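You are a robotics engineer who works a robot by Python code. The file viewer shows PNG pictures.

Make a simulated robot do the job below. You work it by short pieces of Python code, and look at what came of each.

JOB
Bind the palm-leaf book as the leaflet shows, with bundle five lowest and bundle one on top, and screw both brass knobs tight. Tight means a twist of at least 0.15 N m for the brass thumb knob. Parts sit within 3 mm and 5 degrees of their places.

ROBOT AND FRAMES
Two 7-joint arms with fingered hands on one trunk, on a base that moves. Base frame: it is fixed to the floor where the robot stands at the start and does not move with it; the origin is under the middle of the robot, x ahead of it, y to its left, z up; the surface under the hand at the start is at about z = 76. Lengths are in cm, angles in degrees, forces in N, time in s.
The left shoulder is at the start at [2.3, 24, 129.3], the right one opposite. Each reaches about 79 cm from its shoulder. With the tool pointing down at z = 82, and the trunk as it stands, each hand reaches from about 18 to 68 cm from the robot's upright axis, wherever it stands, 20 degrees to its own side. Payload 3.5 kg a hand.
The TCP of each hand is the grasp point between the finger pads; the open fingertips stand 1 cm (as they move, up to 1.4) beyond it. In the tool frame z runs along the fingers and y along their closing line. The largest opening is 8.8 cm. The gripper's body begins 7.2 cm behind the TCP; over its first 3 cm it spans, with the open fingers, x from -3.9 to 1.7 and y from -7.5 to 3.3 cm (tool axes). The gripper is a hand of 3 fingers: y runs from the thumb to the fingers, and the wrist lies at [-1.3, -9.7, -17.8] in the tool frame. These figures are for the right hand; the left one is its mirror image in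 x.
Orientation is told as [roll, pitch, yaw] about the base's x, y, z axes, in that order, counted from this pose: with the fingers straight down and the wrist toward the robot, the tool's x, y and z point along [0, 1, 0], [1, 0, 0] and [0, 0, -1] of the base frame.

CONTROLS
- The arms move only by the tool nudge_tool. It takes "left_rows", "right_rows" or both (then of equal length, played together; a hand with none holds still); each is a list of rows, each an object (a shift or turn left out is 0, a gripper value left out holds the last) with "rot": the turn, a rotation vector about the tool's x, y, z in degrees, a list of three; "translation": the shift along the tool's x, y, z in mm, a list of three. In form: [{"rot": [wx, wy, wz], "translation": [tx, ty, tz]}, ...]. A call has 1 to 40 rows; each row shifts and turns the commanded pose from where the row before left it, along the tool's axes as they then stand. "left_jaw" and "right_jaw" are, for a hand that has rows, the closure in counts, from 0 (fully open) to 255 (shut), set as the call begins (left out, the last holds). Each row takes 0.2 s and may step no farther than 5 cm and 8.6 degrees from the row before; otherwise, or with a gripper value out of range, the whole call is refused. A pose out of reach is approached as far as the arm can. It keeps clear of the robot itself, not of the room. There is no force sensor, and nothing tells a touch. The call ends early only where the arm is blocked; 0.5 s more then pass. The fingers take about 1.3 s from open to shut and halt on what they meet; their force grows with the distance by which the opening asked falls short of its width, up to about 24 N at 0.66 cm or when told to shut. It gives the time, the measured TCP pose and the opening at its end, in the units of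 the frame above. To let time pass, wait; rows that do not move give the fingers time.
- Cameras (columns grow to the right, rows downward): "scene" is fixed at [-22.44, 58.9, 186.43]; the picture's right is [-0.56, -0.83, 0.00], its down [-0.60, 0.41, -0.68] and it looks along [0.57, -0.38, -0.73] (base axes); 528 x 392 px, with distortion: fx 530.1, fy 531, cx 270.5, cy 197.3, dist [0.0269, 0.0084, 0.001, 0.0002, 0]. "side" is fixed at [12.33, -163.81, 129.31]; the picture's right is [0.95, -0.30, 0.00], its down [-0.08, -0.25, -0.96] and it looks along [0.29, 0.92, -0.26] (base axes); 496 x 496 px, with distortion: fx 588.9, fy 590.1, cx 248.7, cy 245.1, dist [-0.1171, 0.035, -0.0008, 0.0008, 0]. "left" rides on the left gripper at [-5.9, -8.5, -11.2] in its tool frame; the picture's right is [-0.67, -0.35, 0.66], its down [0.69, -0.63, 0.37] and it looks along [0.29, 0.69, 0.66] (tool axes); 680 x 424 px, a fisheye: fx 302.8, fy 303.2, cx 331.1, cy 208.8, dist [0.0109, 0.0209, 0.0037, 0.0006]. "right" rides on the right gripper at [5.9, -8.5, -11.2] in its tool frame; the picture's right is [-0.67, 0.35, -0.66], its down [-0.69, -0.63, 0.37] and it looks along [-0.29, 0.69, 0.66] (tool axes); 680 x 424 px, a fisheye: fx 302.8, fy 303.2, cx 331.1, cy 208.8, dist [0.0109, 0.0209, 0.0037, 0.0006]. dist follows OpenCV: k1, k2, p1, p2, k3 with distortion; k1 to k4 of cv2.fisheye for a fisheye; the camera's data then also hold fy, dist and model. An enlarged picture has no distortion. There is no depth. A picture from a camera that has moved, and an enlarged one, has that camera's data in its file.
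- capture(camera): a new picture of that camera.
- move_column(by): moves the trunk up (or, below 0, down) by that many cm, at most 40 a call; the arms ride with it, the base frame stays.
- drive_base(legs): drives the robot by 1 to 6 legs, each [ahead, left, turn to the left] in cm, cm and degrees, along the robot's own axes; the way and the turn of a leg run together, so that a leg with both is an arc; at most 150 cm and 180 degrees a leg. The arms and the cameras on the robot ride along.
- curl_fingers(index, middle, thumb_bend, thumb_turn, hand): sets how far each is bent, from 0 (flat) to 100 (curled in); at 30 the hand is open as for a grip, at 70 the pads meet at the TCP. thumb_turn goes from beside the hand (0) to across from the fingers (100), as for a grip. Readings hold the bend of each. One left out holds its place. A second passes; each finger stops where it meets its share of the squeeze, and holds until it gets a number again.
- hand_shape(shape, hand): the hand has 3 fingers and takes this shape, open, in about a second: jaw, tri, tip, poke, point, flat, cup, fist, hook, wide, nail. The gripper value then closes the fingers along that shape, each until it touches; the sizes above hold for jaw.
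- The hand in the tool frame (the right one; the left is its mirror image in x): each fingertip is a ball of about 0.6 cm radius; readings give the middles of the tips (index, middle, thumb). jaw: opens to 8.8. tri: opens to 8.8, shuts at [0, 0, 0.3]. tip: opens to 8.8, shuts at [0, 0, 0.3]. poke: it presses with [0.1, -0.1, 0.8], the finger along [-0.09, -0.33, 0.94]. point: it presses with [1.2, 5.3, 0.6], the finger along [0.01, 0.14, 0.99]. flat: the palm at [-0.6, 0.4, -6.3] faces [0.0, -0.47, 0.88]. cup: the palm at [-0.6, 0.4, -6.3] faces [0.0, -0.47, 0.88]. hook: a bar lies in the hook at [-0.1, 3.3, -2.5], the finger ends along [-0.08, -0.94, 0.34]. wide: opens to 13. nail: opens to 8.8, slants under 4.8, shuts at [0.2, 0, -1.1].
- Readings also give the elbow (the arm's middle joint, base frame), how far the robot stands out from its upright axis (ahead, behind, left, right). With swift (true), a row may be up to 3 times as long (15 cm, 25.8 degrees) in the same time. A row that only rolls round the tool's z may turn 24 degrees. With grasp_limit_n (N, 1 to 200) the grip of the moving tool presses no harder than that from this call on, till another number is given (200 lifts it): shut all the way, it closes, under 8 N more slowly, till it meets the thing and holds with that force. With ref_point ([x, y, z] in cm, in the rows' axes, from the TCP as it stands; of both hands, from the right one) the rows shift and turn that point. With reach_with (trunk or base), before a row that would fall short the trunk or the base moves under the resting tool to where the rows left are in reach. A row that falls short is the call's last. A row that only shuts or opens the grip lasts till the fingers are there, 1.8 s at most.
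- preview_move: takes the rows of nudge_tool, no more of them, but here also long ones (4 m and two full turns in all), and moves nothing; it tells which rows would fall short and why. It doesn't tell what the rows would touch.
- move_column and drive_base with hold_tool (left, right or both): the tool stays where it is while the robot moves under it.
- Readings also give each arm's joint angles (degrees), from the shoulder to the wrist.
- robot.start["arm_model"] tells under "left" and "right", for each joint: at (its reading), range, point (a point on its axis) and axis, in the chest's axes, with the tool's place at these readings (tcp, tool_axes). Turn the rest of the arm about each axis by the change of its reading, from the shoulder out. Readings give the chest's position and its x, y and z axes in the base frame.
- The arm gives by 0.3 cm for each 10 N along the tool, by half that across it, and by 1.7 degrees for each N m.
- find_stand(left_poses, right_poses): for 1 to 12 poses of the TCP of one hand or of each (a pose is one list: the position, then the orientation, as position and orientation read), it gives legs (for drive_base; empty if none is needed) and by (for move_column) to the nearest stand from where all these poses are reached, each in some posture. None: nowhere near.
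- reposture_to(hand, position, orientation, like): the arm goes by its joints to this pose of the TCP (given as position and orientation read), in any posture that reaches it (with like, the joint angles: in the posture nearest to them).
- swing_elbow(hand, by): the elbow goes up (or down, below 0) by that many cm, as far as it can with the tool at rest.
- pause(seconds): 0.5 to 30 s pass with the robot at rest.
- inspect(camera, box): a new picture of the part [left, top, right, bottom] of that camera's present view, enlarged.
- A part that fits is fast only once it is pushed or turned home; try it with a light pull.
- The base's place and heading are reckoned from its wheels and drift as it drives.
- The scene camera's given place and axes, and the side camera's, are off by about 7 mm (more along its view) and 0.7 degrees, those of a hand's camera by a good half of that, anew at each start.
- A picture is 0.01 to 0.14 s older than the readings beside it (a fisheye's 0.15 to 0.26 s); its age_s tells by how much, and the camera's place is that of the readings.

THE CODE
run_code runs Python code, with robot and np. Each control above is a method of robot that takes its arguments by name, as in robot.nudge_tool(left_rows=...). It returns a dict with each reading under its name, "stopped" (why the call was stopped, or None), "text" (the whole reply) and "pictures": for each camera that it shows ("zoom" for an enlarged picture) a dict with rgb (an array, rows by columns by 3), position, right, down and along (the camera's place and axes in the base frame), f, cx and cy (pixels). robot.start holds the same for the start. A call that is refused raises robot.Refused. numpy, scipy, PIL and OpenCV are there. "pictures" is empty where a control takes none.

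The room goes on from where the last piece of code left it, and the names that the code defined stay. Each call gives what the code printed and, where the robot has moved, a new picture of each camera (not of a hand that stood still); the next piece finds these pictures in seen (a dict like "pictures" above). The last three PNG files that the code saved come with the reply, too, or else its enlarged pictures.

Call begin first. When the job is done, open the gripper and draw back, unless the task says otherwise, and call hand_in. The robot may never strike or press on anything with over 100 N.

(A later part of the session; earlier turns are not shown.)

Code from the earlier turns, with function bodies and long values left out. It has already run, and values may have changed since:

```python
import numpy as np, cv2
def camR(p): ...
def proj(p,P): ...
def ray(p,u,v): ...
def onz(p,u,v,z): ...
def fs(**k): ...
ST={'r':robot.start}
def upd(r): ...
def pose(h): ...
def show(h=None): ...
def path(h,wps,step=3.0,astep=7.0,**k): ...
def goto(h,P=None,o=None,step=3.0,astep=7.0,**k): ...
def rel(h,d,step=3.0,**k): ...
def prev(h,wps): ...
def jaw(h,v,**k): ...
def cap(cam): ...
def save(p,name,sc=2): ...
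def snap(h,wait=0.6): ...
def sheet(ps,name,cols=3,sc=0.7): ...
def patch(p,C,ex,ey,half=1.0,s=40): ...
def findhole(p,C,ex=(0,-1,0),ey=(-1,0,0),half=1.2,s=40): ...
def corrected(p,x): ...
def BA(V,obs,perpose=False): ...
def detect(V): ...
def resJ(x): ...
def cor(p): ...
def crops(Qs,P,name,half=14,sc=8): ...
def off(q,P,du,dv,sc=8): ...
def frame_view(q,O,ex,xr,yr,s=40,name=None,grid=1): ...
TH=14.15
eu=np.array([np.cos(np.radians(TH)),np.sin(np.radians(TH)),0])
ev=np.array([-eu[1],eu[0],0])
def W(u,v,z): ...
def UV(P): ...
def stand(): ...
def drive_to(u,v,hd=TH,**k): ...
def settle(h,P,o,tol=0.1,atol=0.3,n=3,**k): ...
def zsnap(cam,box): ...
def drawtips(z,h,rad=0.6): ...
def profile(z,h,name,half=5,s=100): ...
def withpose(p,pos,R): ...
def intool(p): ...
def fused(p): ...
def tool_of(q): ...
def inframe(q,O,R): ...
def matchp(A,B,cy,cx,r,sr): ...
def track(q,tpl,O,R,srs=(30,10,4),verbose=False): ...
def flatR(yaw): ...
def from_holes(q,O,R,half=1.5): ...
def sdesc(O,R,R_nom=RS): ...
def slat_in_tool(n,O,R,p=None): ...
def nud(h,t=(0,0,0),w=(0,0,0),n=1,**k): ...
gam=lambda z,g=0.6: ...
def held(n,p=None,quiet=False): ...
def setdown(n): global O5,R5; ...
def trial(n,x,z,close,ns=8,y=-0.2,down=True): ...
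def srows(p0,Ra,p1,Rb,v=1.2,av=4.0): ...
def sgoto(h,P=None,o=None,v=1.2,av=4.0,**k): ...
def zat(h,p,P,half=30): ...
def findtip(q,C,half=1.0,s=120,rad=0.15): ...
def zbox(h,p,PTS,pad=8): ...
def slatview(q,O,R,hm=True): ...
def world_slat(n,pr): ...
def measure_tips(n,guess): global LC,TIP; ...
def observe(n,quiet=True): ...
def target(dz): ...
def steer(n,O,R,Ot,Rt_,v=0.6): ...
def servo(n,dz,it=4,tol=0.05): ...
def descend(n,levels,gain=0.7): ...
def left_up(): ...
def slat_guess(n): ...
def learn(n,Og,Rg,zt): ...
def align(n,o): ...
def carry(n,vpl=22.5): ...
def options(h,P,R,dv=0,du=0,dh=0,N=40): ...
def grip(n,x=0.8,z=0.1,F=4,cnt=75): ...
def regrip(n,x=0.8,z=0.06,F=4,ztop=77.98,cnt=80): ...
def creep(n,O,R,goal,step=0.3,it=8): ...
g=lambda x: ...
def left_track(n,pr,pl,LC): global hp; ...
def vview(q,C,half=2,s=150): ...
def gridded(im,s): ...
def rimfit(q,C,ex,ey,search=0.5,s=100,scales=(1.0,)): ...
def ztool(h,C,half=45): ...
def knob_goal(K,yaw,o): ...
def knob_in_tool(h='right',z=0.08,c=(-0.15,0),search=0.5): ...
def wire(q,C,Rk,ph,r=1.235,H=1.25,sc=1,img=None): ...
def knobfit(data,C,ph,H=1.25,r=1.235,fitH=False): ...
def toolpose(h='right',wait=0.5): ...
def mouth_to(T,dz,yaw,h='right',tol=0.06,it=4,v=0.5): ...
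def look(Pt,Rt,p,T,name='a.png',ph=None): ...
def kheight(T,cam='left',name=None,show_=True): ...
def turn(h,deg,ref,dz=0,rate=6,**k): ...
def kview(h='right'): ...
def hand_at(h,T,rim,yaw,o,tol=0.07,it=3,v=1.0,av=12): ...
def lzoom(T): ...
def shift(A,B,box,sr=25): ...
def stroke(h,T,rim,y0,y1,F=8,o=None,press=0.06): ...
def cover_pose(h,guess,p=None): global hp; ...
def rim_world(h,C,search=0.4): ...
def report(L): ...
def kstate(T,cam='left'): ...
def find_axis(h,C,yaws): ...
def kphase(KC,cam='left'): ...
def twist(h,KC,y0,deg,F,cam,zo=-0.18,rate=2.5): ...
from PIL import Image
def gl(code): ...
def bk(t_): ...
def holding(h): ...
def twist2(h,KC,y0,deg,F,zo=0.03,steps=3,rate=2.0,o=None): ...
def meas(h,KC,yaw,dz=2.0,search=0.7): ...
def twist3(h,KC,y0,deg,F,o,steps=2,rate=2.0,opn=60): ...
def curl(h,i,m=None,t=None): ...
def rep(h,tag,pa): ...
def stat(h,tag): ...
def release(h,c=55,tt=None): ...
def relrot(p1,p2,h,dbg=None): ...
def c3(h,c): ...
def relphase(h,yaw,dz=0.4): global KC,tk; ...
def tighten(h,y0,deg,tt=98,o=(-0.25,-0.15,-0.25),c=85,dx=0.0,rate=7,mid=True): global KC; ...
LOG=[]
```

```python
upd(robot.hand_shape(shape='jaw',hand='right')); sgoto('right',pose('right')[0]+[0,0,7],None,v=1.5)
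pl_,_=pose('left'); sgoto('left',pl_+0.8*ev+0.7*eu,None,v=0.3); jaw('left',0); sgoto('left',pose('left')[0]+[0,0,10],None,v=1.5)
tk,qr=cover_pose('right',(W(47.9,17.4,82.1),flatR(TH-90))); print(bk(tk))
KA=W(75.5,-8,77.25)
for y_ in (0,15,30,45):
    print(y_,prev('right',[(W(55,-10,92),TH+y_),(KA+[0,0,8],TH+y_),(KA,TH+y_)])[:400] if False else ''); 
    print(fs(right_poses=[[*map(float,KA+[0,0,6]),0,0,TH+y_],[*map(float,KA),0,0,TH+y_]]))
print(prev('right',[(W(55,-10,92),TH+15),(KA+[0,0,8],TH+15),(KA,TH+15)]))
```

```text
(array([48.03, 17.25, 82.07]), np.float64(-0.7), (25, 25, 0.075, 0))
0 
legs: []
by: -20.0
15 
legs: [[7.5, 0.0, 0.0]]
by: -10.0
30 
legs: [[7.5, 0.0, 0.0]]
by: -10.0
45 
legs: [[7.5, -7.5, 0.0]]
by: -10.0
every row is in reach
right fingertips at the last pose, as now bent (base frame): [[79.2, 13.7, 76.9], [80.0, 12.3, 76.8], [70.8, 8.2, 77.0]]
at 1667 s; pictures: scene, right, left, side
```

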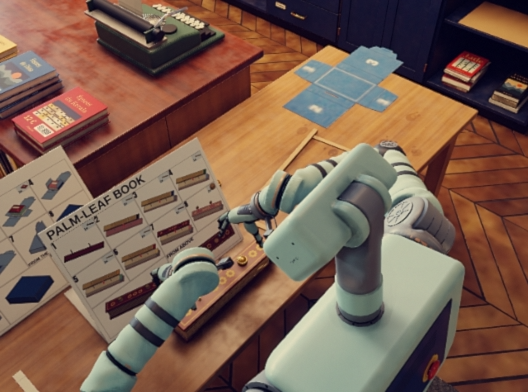

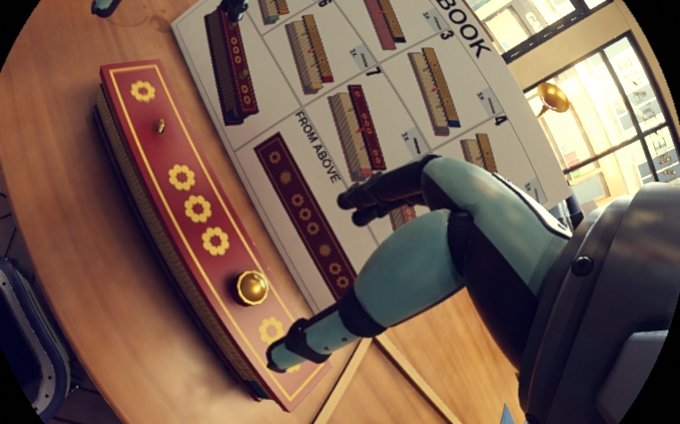

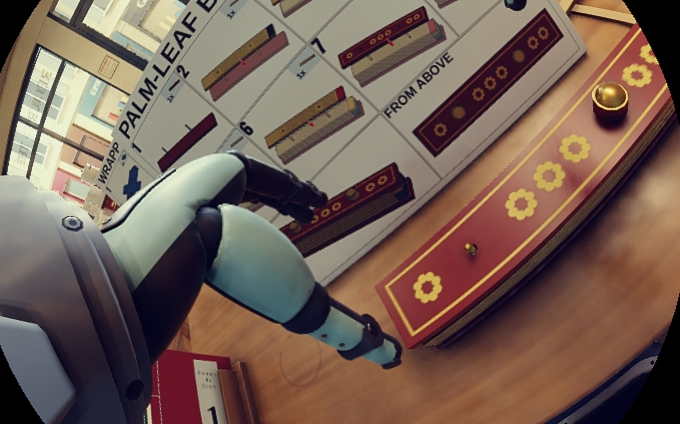

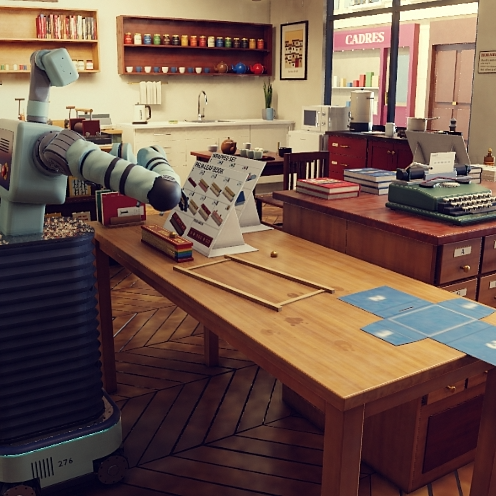

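```python
for y_ in (20,28,35): print(y_,prev('right',[(W(48,-11,92),TH+y_),(KA+[0,0,8],TH+y_),(KA,TH+y_)])[:200])
sgoto('right',W(48,-11,92),TH+22,v=2.5,right_jaw=110)
sgoto('right',KA+[0,-1,7],TH+22,v=2.5); show()
z_,X_,ph_,sc_,v_=rim_world('right',KA,0.9); print(UV(X_),ph_,sc_); Image.fromarray(v_).save('a.png')
```

```text
20 every row is in reach
right fingertips at the last pose, as now bent (base frame): [[79.0, 14.0, 76.9], [79.9, 12.6, 76.8], [71.0, 7.8, 77.0]]
28 right hand would fall short: row 11 (row 11: the arm is stretched; short by 1.1 cm and 0.0 degrees; the last pose is in reach with the trunk moved by -10.0 cm; with reach_with the robot looks for a pl
35 right hand would fall short: row 11 (row 11: the arm is stretched; short by 4.2 cm and 0.0 degrees; the last pose is in reach with the trunk moved by -10.0 cm; with reach_with the robot looks for a pl
left [40.17, 40.3, 90.08] [0.1, 0.1, 14.2] gap 8.79 q [61.7, 32.6, -52.6, 124.7, 81.8, -138.5, 130.6] elb [21.57, 64.73, 98.24]
right [75.14, 9.68, 84.23] [-0.1, 0.1, 36.3] gap 5.15 q [65.5, 44.4, -34.7, 44.1, 89.9, -64.4, -3.8] elb [39.54, -4.19, 103.79]
[75.6  -8.45 77.25] 12.0 3.2379560470581055
at 1676 s; pictures: scene, right, side, a.png
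```

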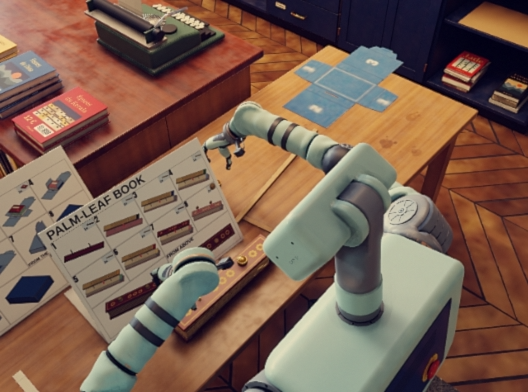

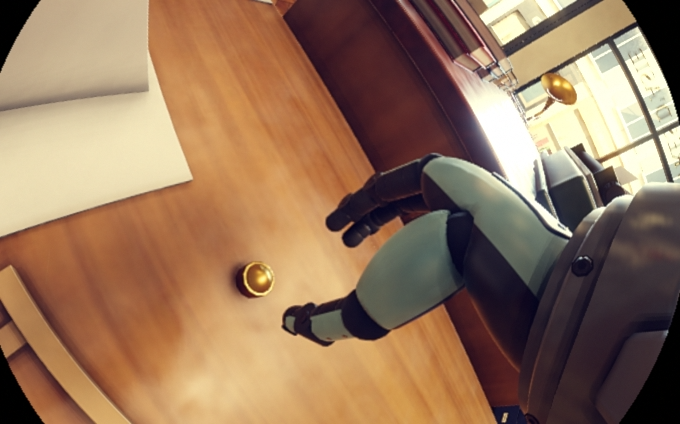

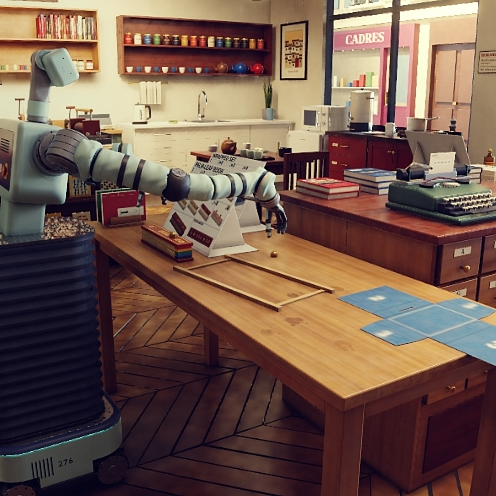

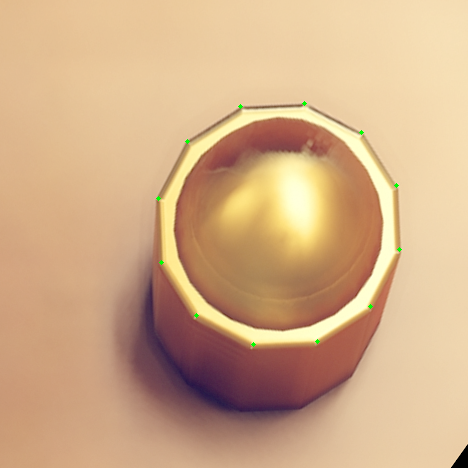

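```python
KA=X_.copy(); oA=np.array([-0.17,-0.05,0.05]); jaw('right',135)
sgoto('right',knob_goal(KA,TH+11,oA)+[0,0,2.5],TH+11,v=1.2)
z_,X_,ph_,sc_,v_=rim_world('right',KA,0.5); print(UV(X_),ph_,sc_)
hand_at('right',KA,0.6,TH+11,oA,v=0.6)
z_,X_,ph_,sc_,v_=rim_world('right',KA,0.5); print(UV(X_),ph_,sc_); KA=X_.copy()
hand_at('right',KA,0,TH+11,oA,v=0.6)
Xk,phk,vk=knob_in_tool('right',z=0.05); show('right'); sheet([vk,kview('right')],'a.png',2,0.8)
```

```text
[75.49 -8.39 77.25] 12.0 3.1852798461914062
[75.51 -8.5  77.25] 12.0 2.8187944889068604
knob in tool [-0.1   0.1   0.05] phase 24.0 score 2.50 gap 4.11 [51.0, 51.0, 51.0, 100.0]
right [75.14, 10.34, 77.28] [-0.2, -0.1, 24.7] gap 4.11 q [62.8, 38.9, -38.4, 39.0, 77.5, -51.9, 6.5] elb [38.92, -2.03, 101.32]
at 1686 s; pictures: scene, right, side, a.png
```

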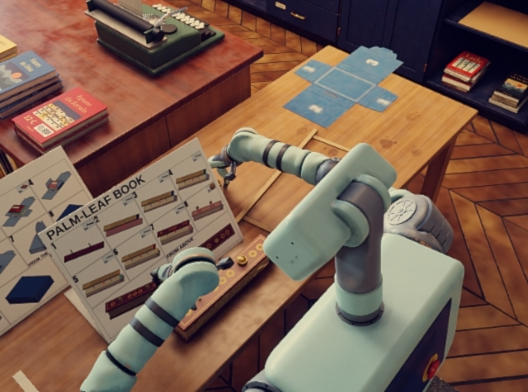

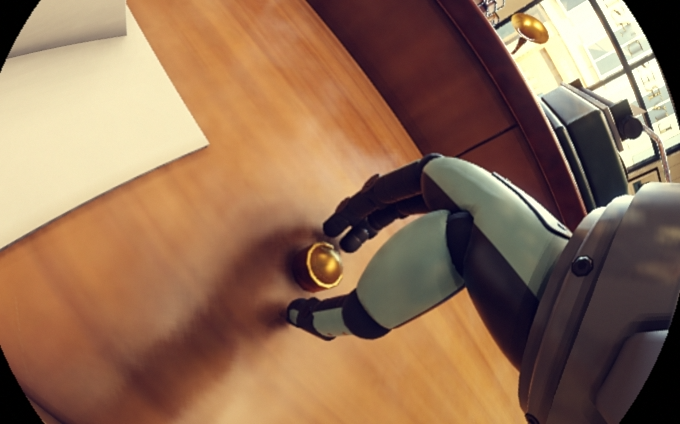

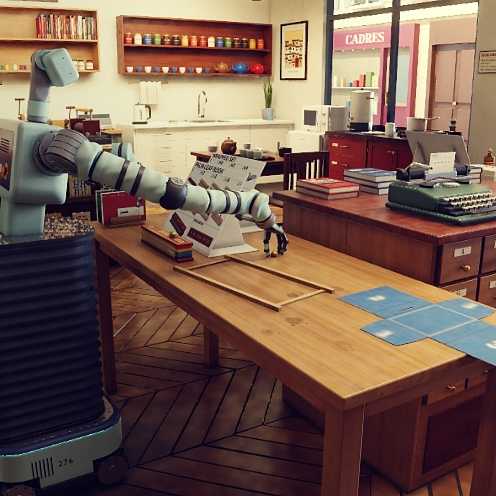

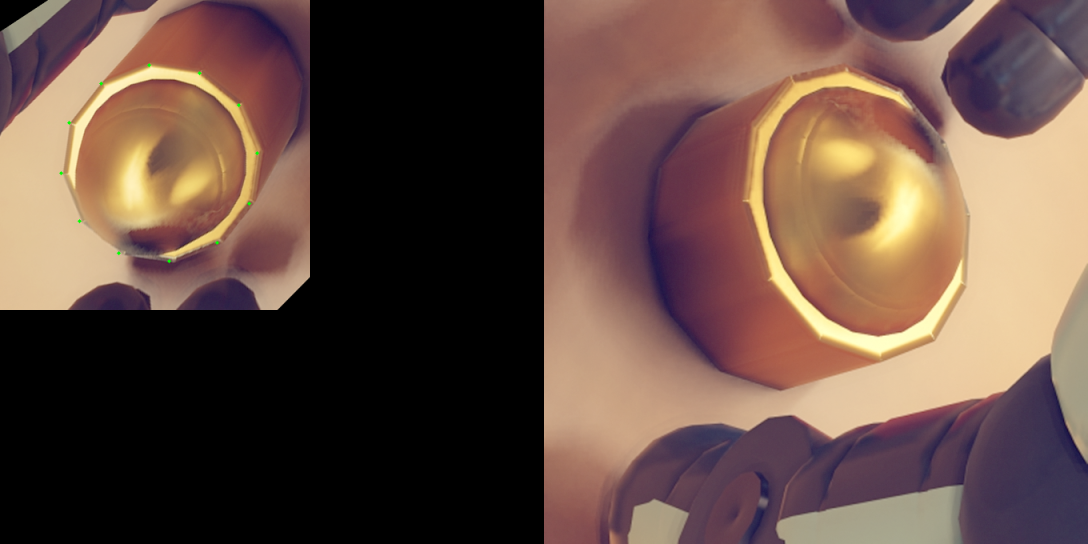

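```python
nud('right',(0.06,0.15,0)); upd(robot.pause(seconds=0.5)); knob_in_tool('right',z=0.05)
jaw('right',255,grasp_limit_n=5); upd(robot.pause(seconds=1.0)); print(ST['r']['right_fingertips'])
Xk,phk,vk=knob_in_tool('right',z=0.05); im1=kview('right')
if holding('right'):
    nud('right',(0,0,-2.0),n=5); upd(robot.pause(seconds=0.8)); Xk,phk,vk=knob_in_tool('right',z=0.05); print(ST['r']['right_fingertips'])
sheet([im1,kview('right')],'a.png',2,0.8); save(zsnap('side',[250,215,300,265]),'b.png',1)
```

```text
knob in tool [-0.19 -0.09  0.05] phase 24.0 score 2.62 gap 4.11 [51.0, 51.0, 51.0, 100.0]
[[0.55, 1.29, 0.34], [-1.04, 1.2, 0.32], [-0.02, -1.89, 0.31]]
knob in tool [-0.17 -0.17  0.05] phase 24.0 score 1.91 gap 1.49 [63.0, 64.0, 61.0, 100.0]
knob in tool [-0.18 -0.17  0.05] phase 24.0 score 1.88 gap 1.56 [63.0, 64.0, 60.0, 100.0]
[[0.69, 1.3, 0.38], [-0.97, 1.3, 0.31], [-0.02, -1.89, 0.31]]
at 1692 s; pictures: scene, right, side, a.png, b.png
```

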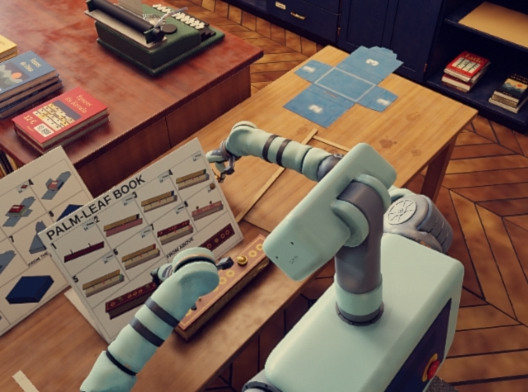

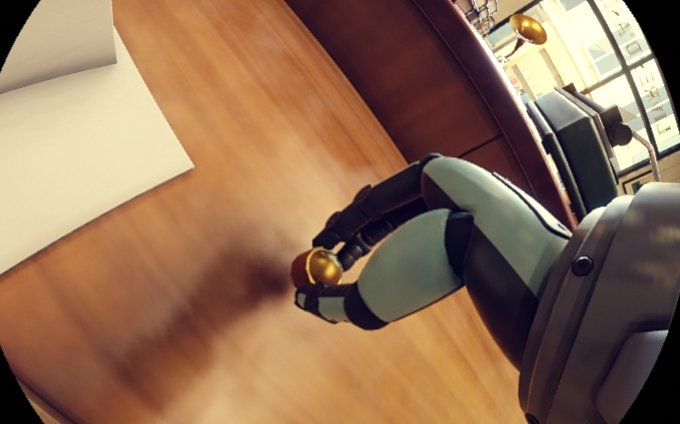

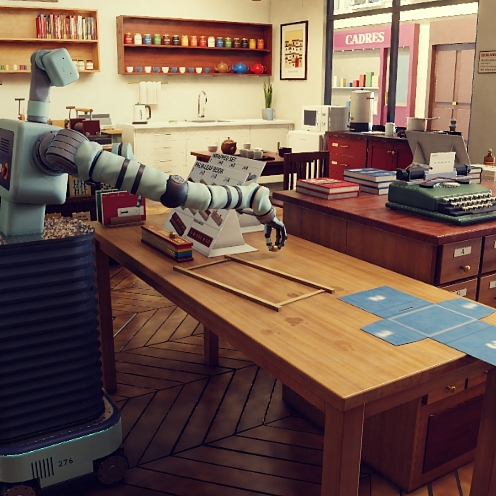

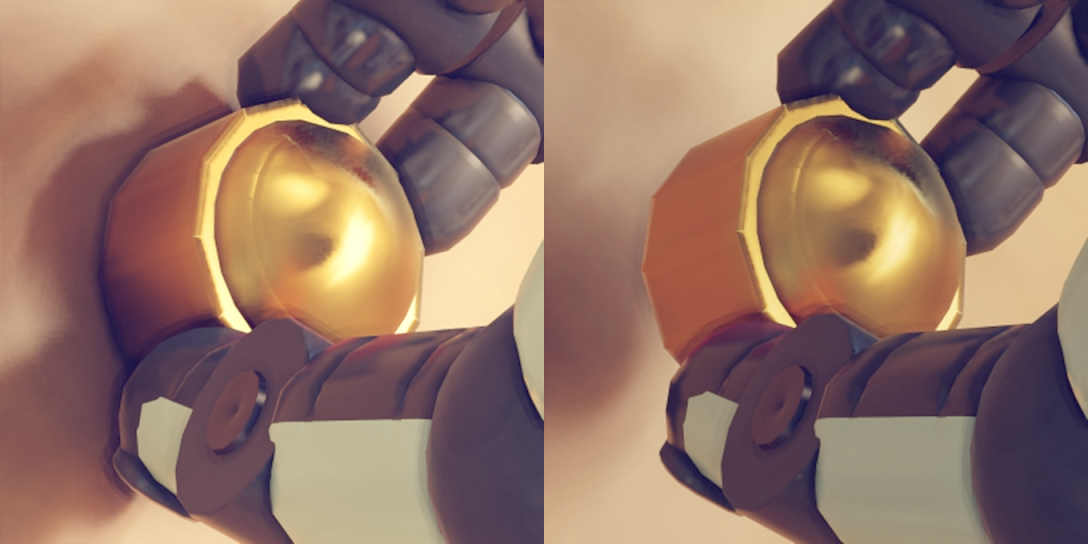

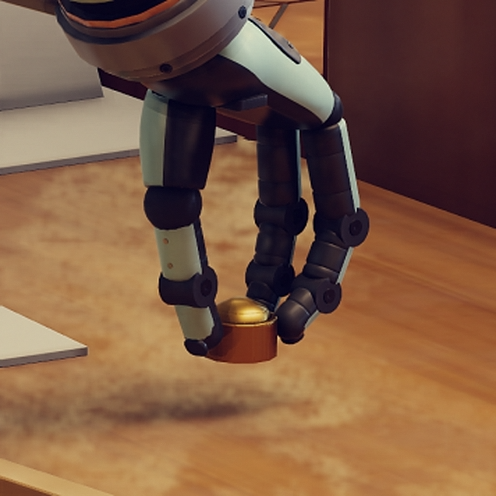

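```python
sgoto('right',pose('right')[0]+[0,0,8]-1.5*ev,TH+20,v=1.5)
sgoto('right',W(48,-10,90),TH+20,v=2.0)
sgoto('right',W(47,10.5,90),TH+20,v=2.0)
upd(robot.pause(seconds=0.6)); Xk,phk,vk=knob_in_tool('right',z=0.05)
sc_=robot.capture(camera='scene')['pictures']['scene']; sd_=robot.capture(camera='side')['pictures']['side']
ql=fused(snap('left',0))
_=frame_view(ql,W(0,0,76),-ev,(-95,-25),(25,80),12,'b.png',grid=5)
save(zsnap('side',[60,150,200,290]),'a.png',2)
```

```text
knob in tool [-0.14 -0.26  0.05] phase 22.0 score 2.01 gap 1.48 [63.0, 64.0, 61.0, 100.0]
at 1703 s; pictures: scene, right, side, b.png, a.png
```

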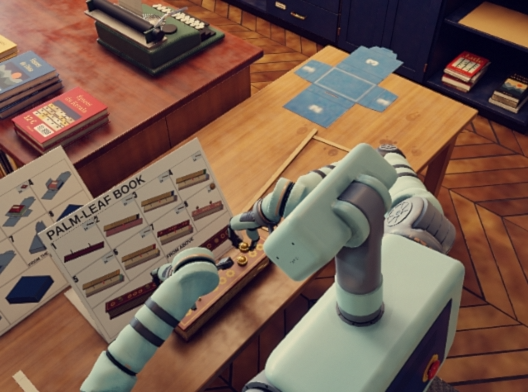

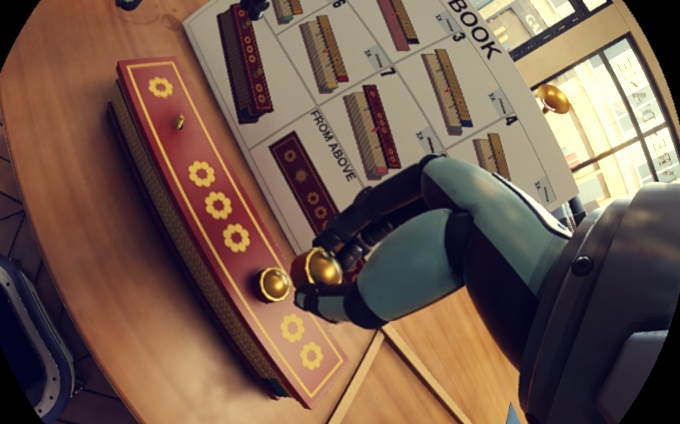

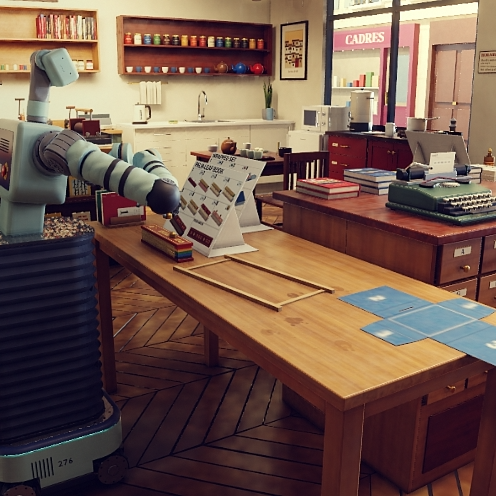

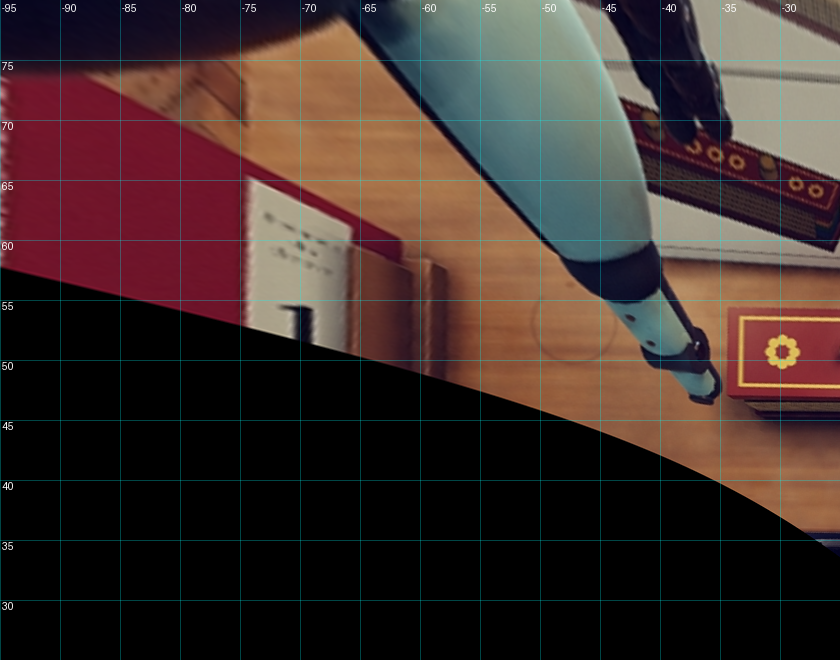

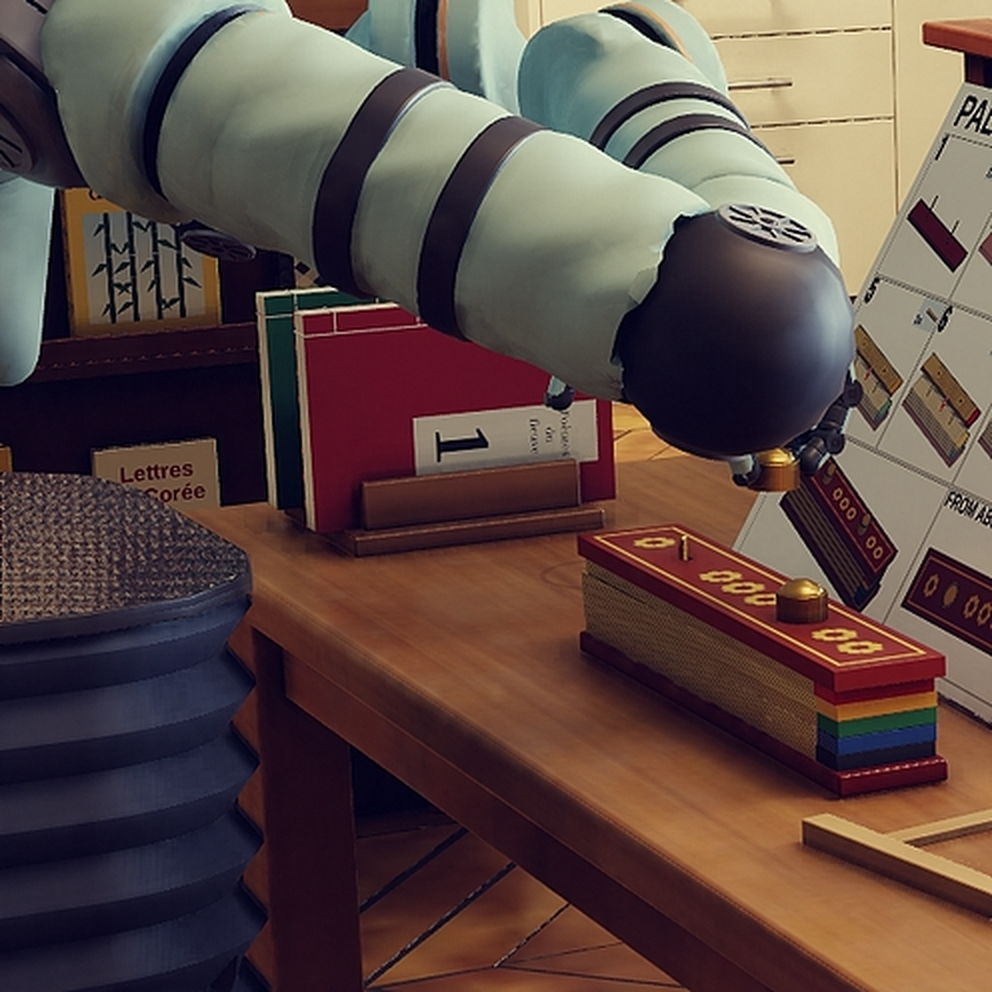

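```python
TK=tk[0]+tk[1]@np.array([-7.0,0,0]); TK[2]=83.25; print(UV(TK))
jaw('left',200,grasp_limit_n=8)
print(prev('left',[(W(47,41,88),TH-55),(W(47,41,80.5),TH-55)]))
sgoto('left',W(47,41,88),TH-55,v=2,av=7); sgoto('left',W(47,41,80.5),TH-55,v=1.5); show('left')
print(prev('right',[(TK+[0,0,6],TH+20),(TK+[0,0,1],TH+20),(TK+[0,0,1],TH+130),(TK+[0,0,1],TH+50),(TK+[0,0,1],TH-20)]))
pl=snap('left',0.8); ql=fused(pl); LC=(ql['position'],camR(ql))
tl,_=cover_pose('left',(tk[0],tk[1]),pl); print(bk(tl), UV(tl[0]+tl[1]@np.array([-7.0,0,0])))
zl=withpose(zat('left',pl,TK,24),*LC); im=gam(zl)
for u,v in proj(zl,[TK,TK-[0,0,1.15]]): cv2.drawMarker(im,(int(u),int(v)),(255,0,255),cv2.MARKER_CROSS,14,1)
Image.fromarray(im).save('a.png')
```

```text
[48.11 24.25 83.25]
every row is in reach
left fingertips at the last pose, as now bent (base frame): [[36.2, 49.9, 80.3], [37.4, 50.8, 80.3], [34.4, 52.2, 80.4]]
left [35.62, 51.14, 80.5] [0.1, -0.4, -41.1] gap 1.93 q [28.9, 53.5, -31.7, 120.6, 78.9, -73.1, 16.3] elb [4.59, 73.82, 95.45]
every row is in reach
right fingertips at the last pose, as now bent (base frame): [[42.0, 35.5, 83.9], [41.8, 34.0, 84.0], [38.9, 35.3, 84.0]]
(array([47.98, 17.09, 82.13]), np.float64(-0.96), (24, 24, 0.154, 0)) [48.1  24.09 82.13]
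at 1711 s; pictures: scene, left, side, a.png
```

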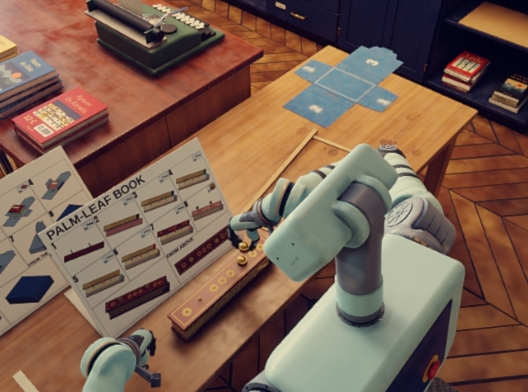

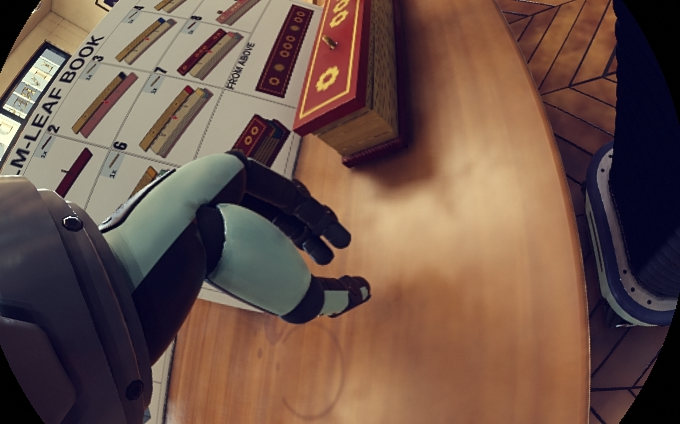

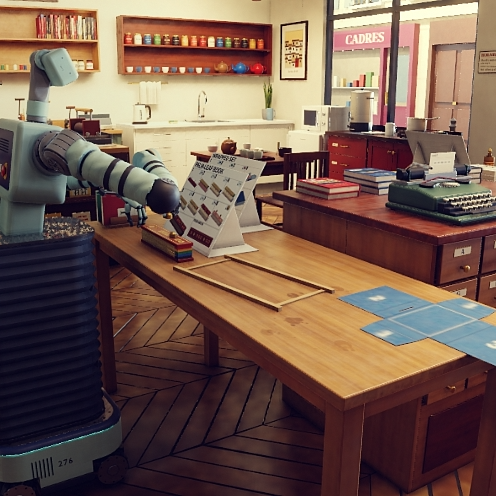

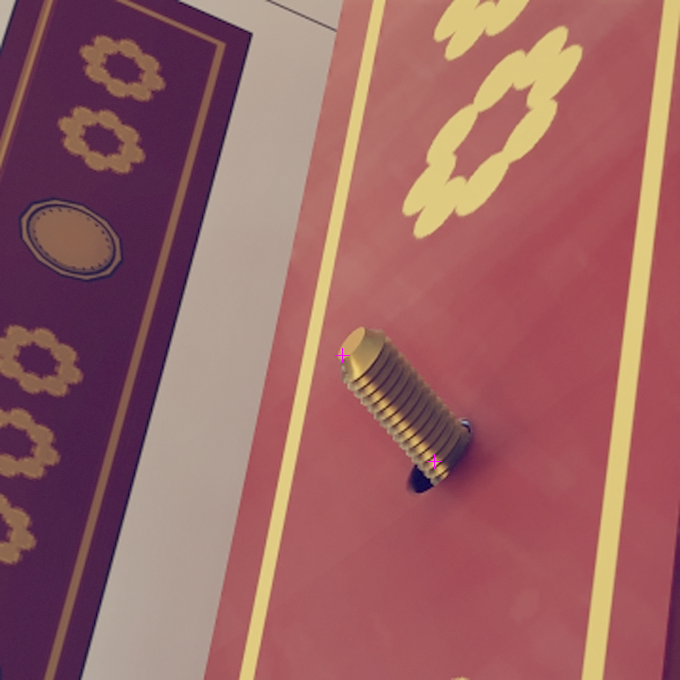

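```python
sgoto('left',W(47,38.5,80.5),TH-72,v=1.5,av=6)
pl=snap('left',0.8); ql=fused(pl); LC=(ql['position'],camR(ql))
Xk,phk,vk=knob_in_tool('right',z=0.05); MO=np.array([Xk[0],Xk[1],1.35])
sgoto('right',TK+[0,0,6],TH+20,v=1.5); Pt,Rt,p=mouth_to(TK,2.5,TH+20)
p=snap('right',0.6); q=fused(p); zr=withpose(zat('right',p,TK,30),q['position'],camR(q)); zl=withpose(zat('left',snap('left',0),TK,24),*LC)
print(findtip(zr,TK)[:1] if isinstance(findtip(zr,TK),tuple) else findtip(zr,TK))
ims=[]
for z_ in (zl,zr):
    im=gam(z_)
    for u,v in proj(z_,[TK,TK-[0,0,1.15]]): cv2.drawMarker(im,(int(u),int(v)),(255,0,255),cv2.MARKER_CROSS,14,1)
    ims.append(im)
sheet(ims,'a.png',2,1); show()
```

```text
knob in tool [-0.15 -0.25  0.05] phase 24.0 score 2.00 gap 1.55 [63.0, 64.0, 60.0, 100.0]
mouth-tip [-0.03  0.02  2.65] yaw 20.3
(array([40.79, 35.18, 83.25]),)
left [36.14, 48.76, 80.56] [-0.2, 0.1, -58.3] gap 1.93 q [35.5, 51.1, -35.5, 115.1, 91.8, -76.2, -0.8] elb [7.76, 73.29, 95.74]
right [40.85, 35.61, 87.33] [0.0, 0.0, 34.5] gap 1.56 q [62.7, 32.3, -58.6, 121.2, 67.5, -112.6, 102.8] elb [38.86, 1.85, 98.72]
at 1724 s; pictures: scene, right, left, side, a.png
```

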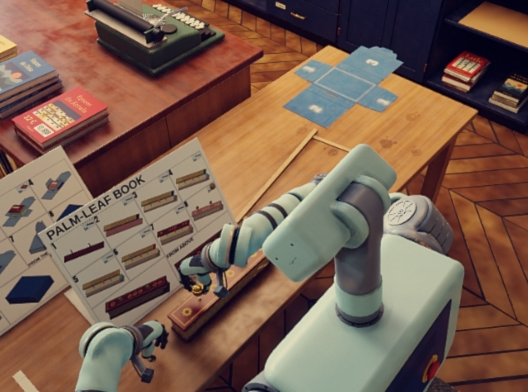

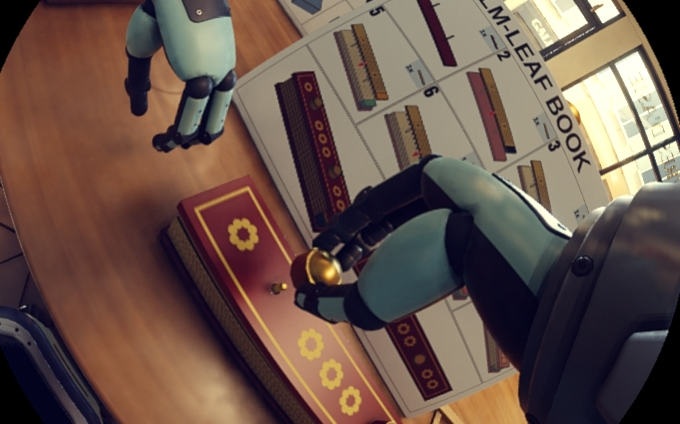

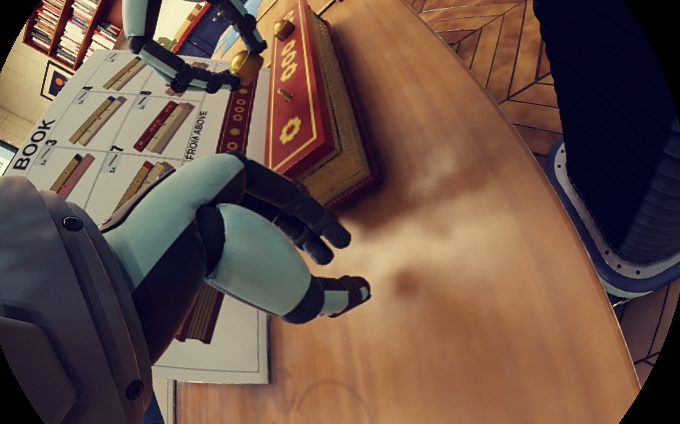

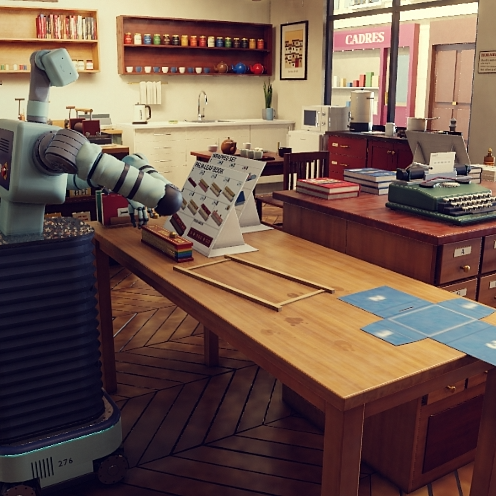

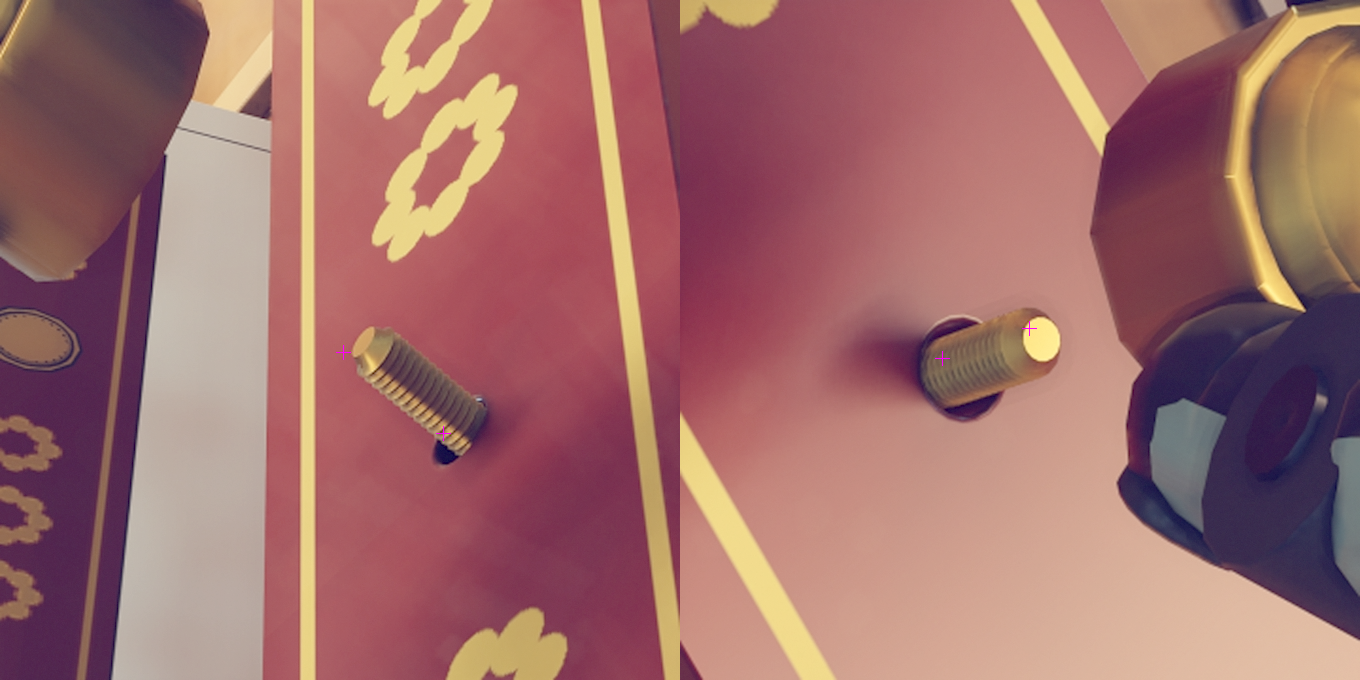

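```python
Tl=onz(zl,364,344,83.25); Tr=onz(zr,362,339,83.25); print(UV(Tl),UV(Tr))
da,db=ray(zl,364,344),ray(zr,362,339); tt_=np.linalg.lstsq(np.c_[da,-db],zr['position']-zl['position'],rcond=None)[0]
print(UV(zl['position']+tt_[0]*da),UV(zr['position']+tt_[1]*db))
TK=Tr.copy()
Xk,phk,vk=knob_in_tool('right',z=0.05); MO=np.array([Xk[0],Xk[1],1.35])
Pt,Rt,p=mouth_to(TK,0.45,TH+20); ims=look(Pt,Rt,p,TK)
```

```text
[47.85 24.43 83.25] [48.16 24.13 83.25]
[48.   24.09 83.11] [48.18 24.13 83.22]
knob in tool [-0.15 -0.26  0.05] phase 24.0 score 1.77 gap 1.56 [63.0, 64.0, 60.0, 100.0]
mouth-tip [0.07 0.02 0.48] yaw 20.0
rim R [0.04 0.04 1.8 ] 4.0 1.9 | L [-0.2   0.06  1.8 ] 22.0 1.2 | gap 1.56 [63.0, 64.0, 60.0, 100.0]
at 1730 s; pictures: scene, right, side, a.png
```

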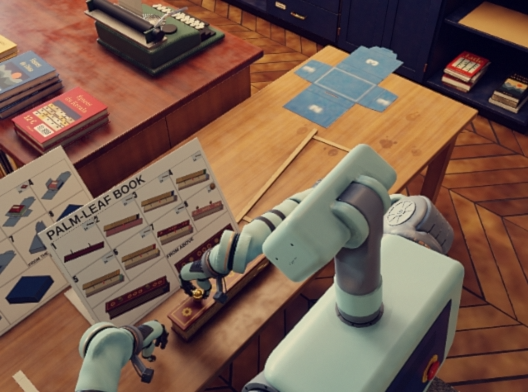

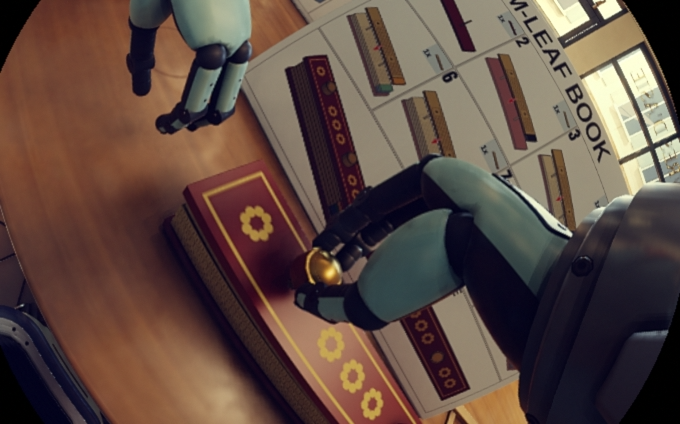

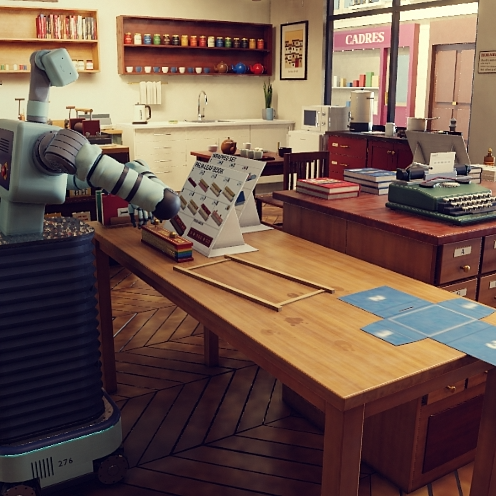

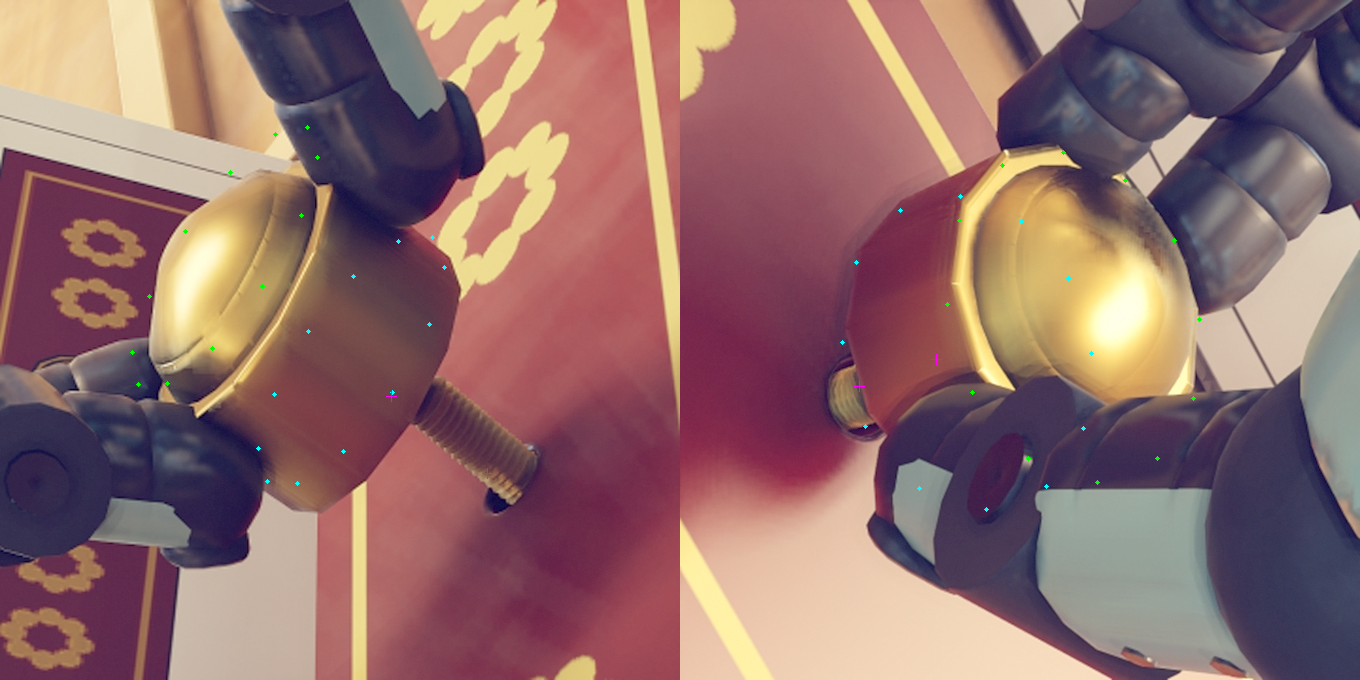

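```python
MO=np.array([-0.19,-0.2,1.42])
Pt,Rt,p=mouth_to(TK,0.15,TH+20,tol=0.05); outs=[]
for i in range(2):
    nud('right',(0,0,0.3),n=3); Pt,Rt,p=toolpose('right',0.6); print('mouth',np.round(UV(Pt+Rt@MO)-UV(TK),2)); knob_in_tool('right',z=0.1); print(ST['r']['right_fingertips'])
    outs.append(gam(withpose(zat('left',snap('left',0),TK+[0,0,0.3],26),*LC)))
sheet(outs,'a.png',2,1)
```

```text
mouth-tip [-0.07 -0.    0.18] yaw 20.1
mouth [ 0.05 -0.04 -0.16]
knob in tool [-0.09 -0.33  0.1 ] phase 10.0 score 1.50 gap 1.32 [64.0, 66.0, 61.0, 100.0]
[[0.59, 1.07, 0.34], [-1.01, 1.1, 0.33], [0.09, -1.75, 0.26]]
mouth [ 0.09  0.03 -0.35]
knob in tool [-0.12 -0.32  0.1 ] phase 8.0 score 1.66 gap 1.33 [64.0, 66.0, 61.0, 100.0]
[[0.59, 1.07, 0.34], [-1.01, 1.1, 0.33], [0.09, -1.75, 0.26]]
at 1738 s; pictures: scene, right, side, a.png
```

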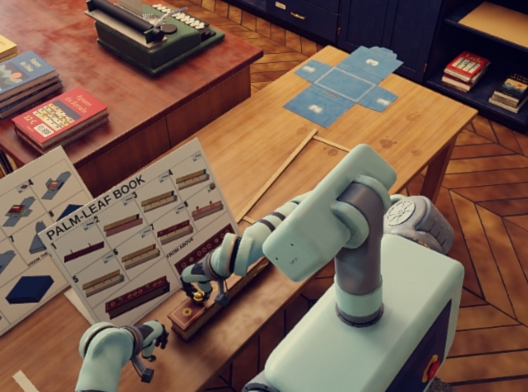

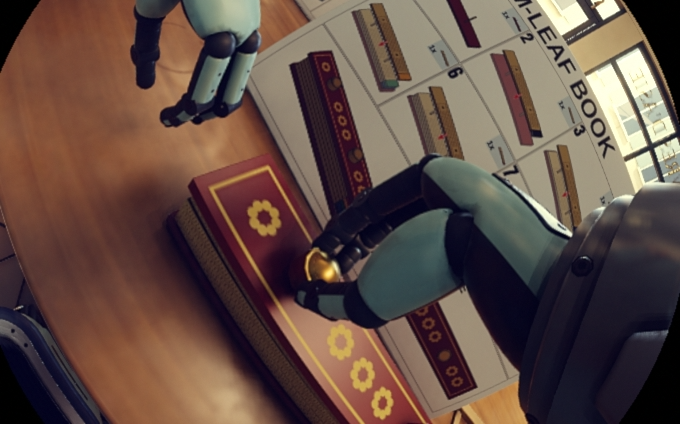

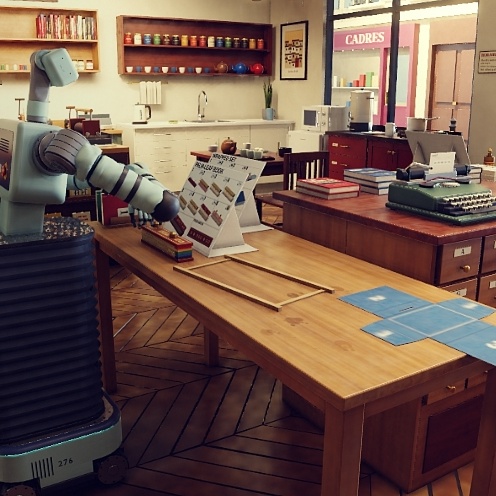

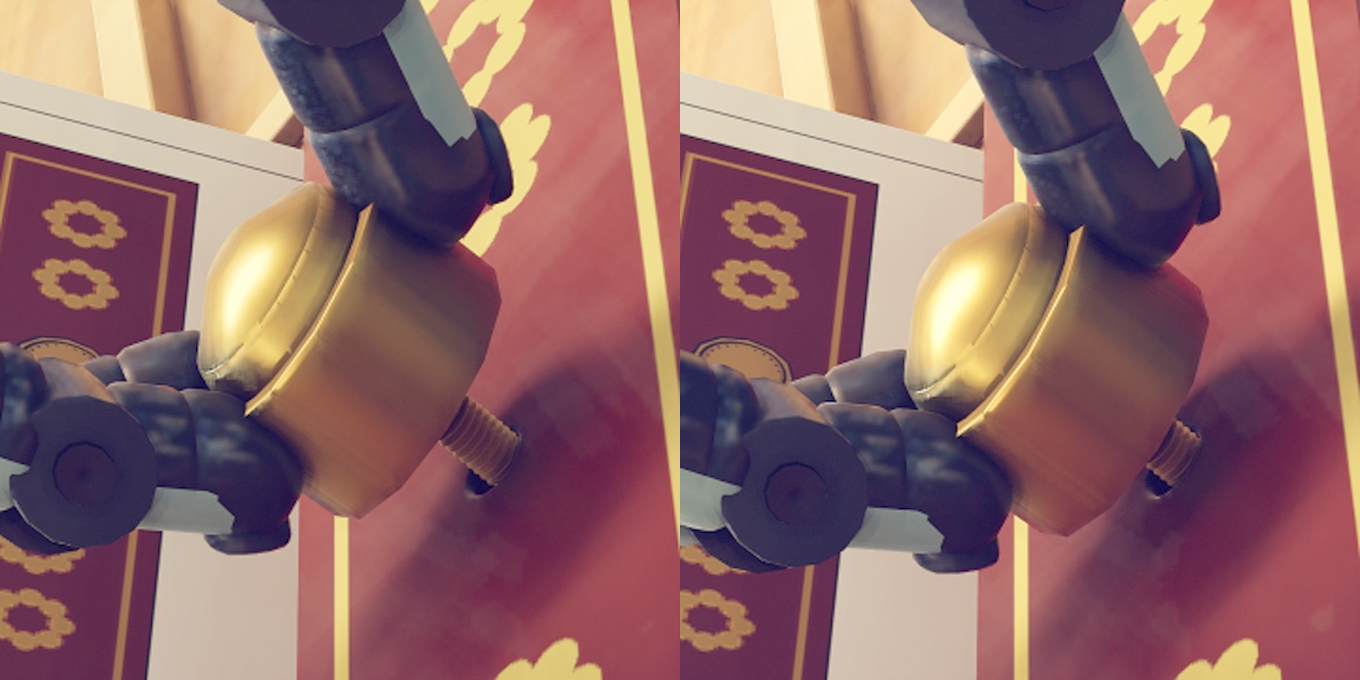

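```python
sz=zsnap('side',[140,200,180,240]); sheet([sz,kview('right')],'a.png',2,1)
Pt,Rt,p=toolpose('right',0); look(Pt,Rt,p,TK,'b.png');
```

```text
rim R [-0.05  0.06  0.97] 18.0 1.6 | L [ 0.23 -0.32  0.97] 0.0 1.0 | gap 1.33 [64.0, 66.0, 61.0, 100.0]
at 1738 s; pictures: a.png, b.png
```

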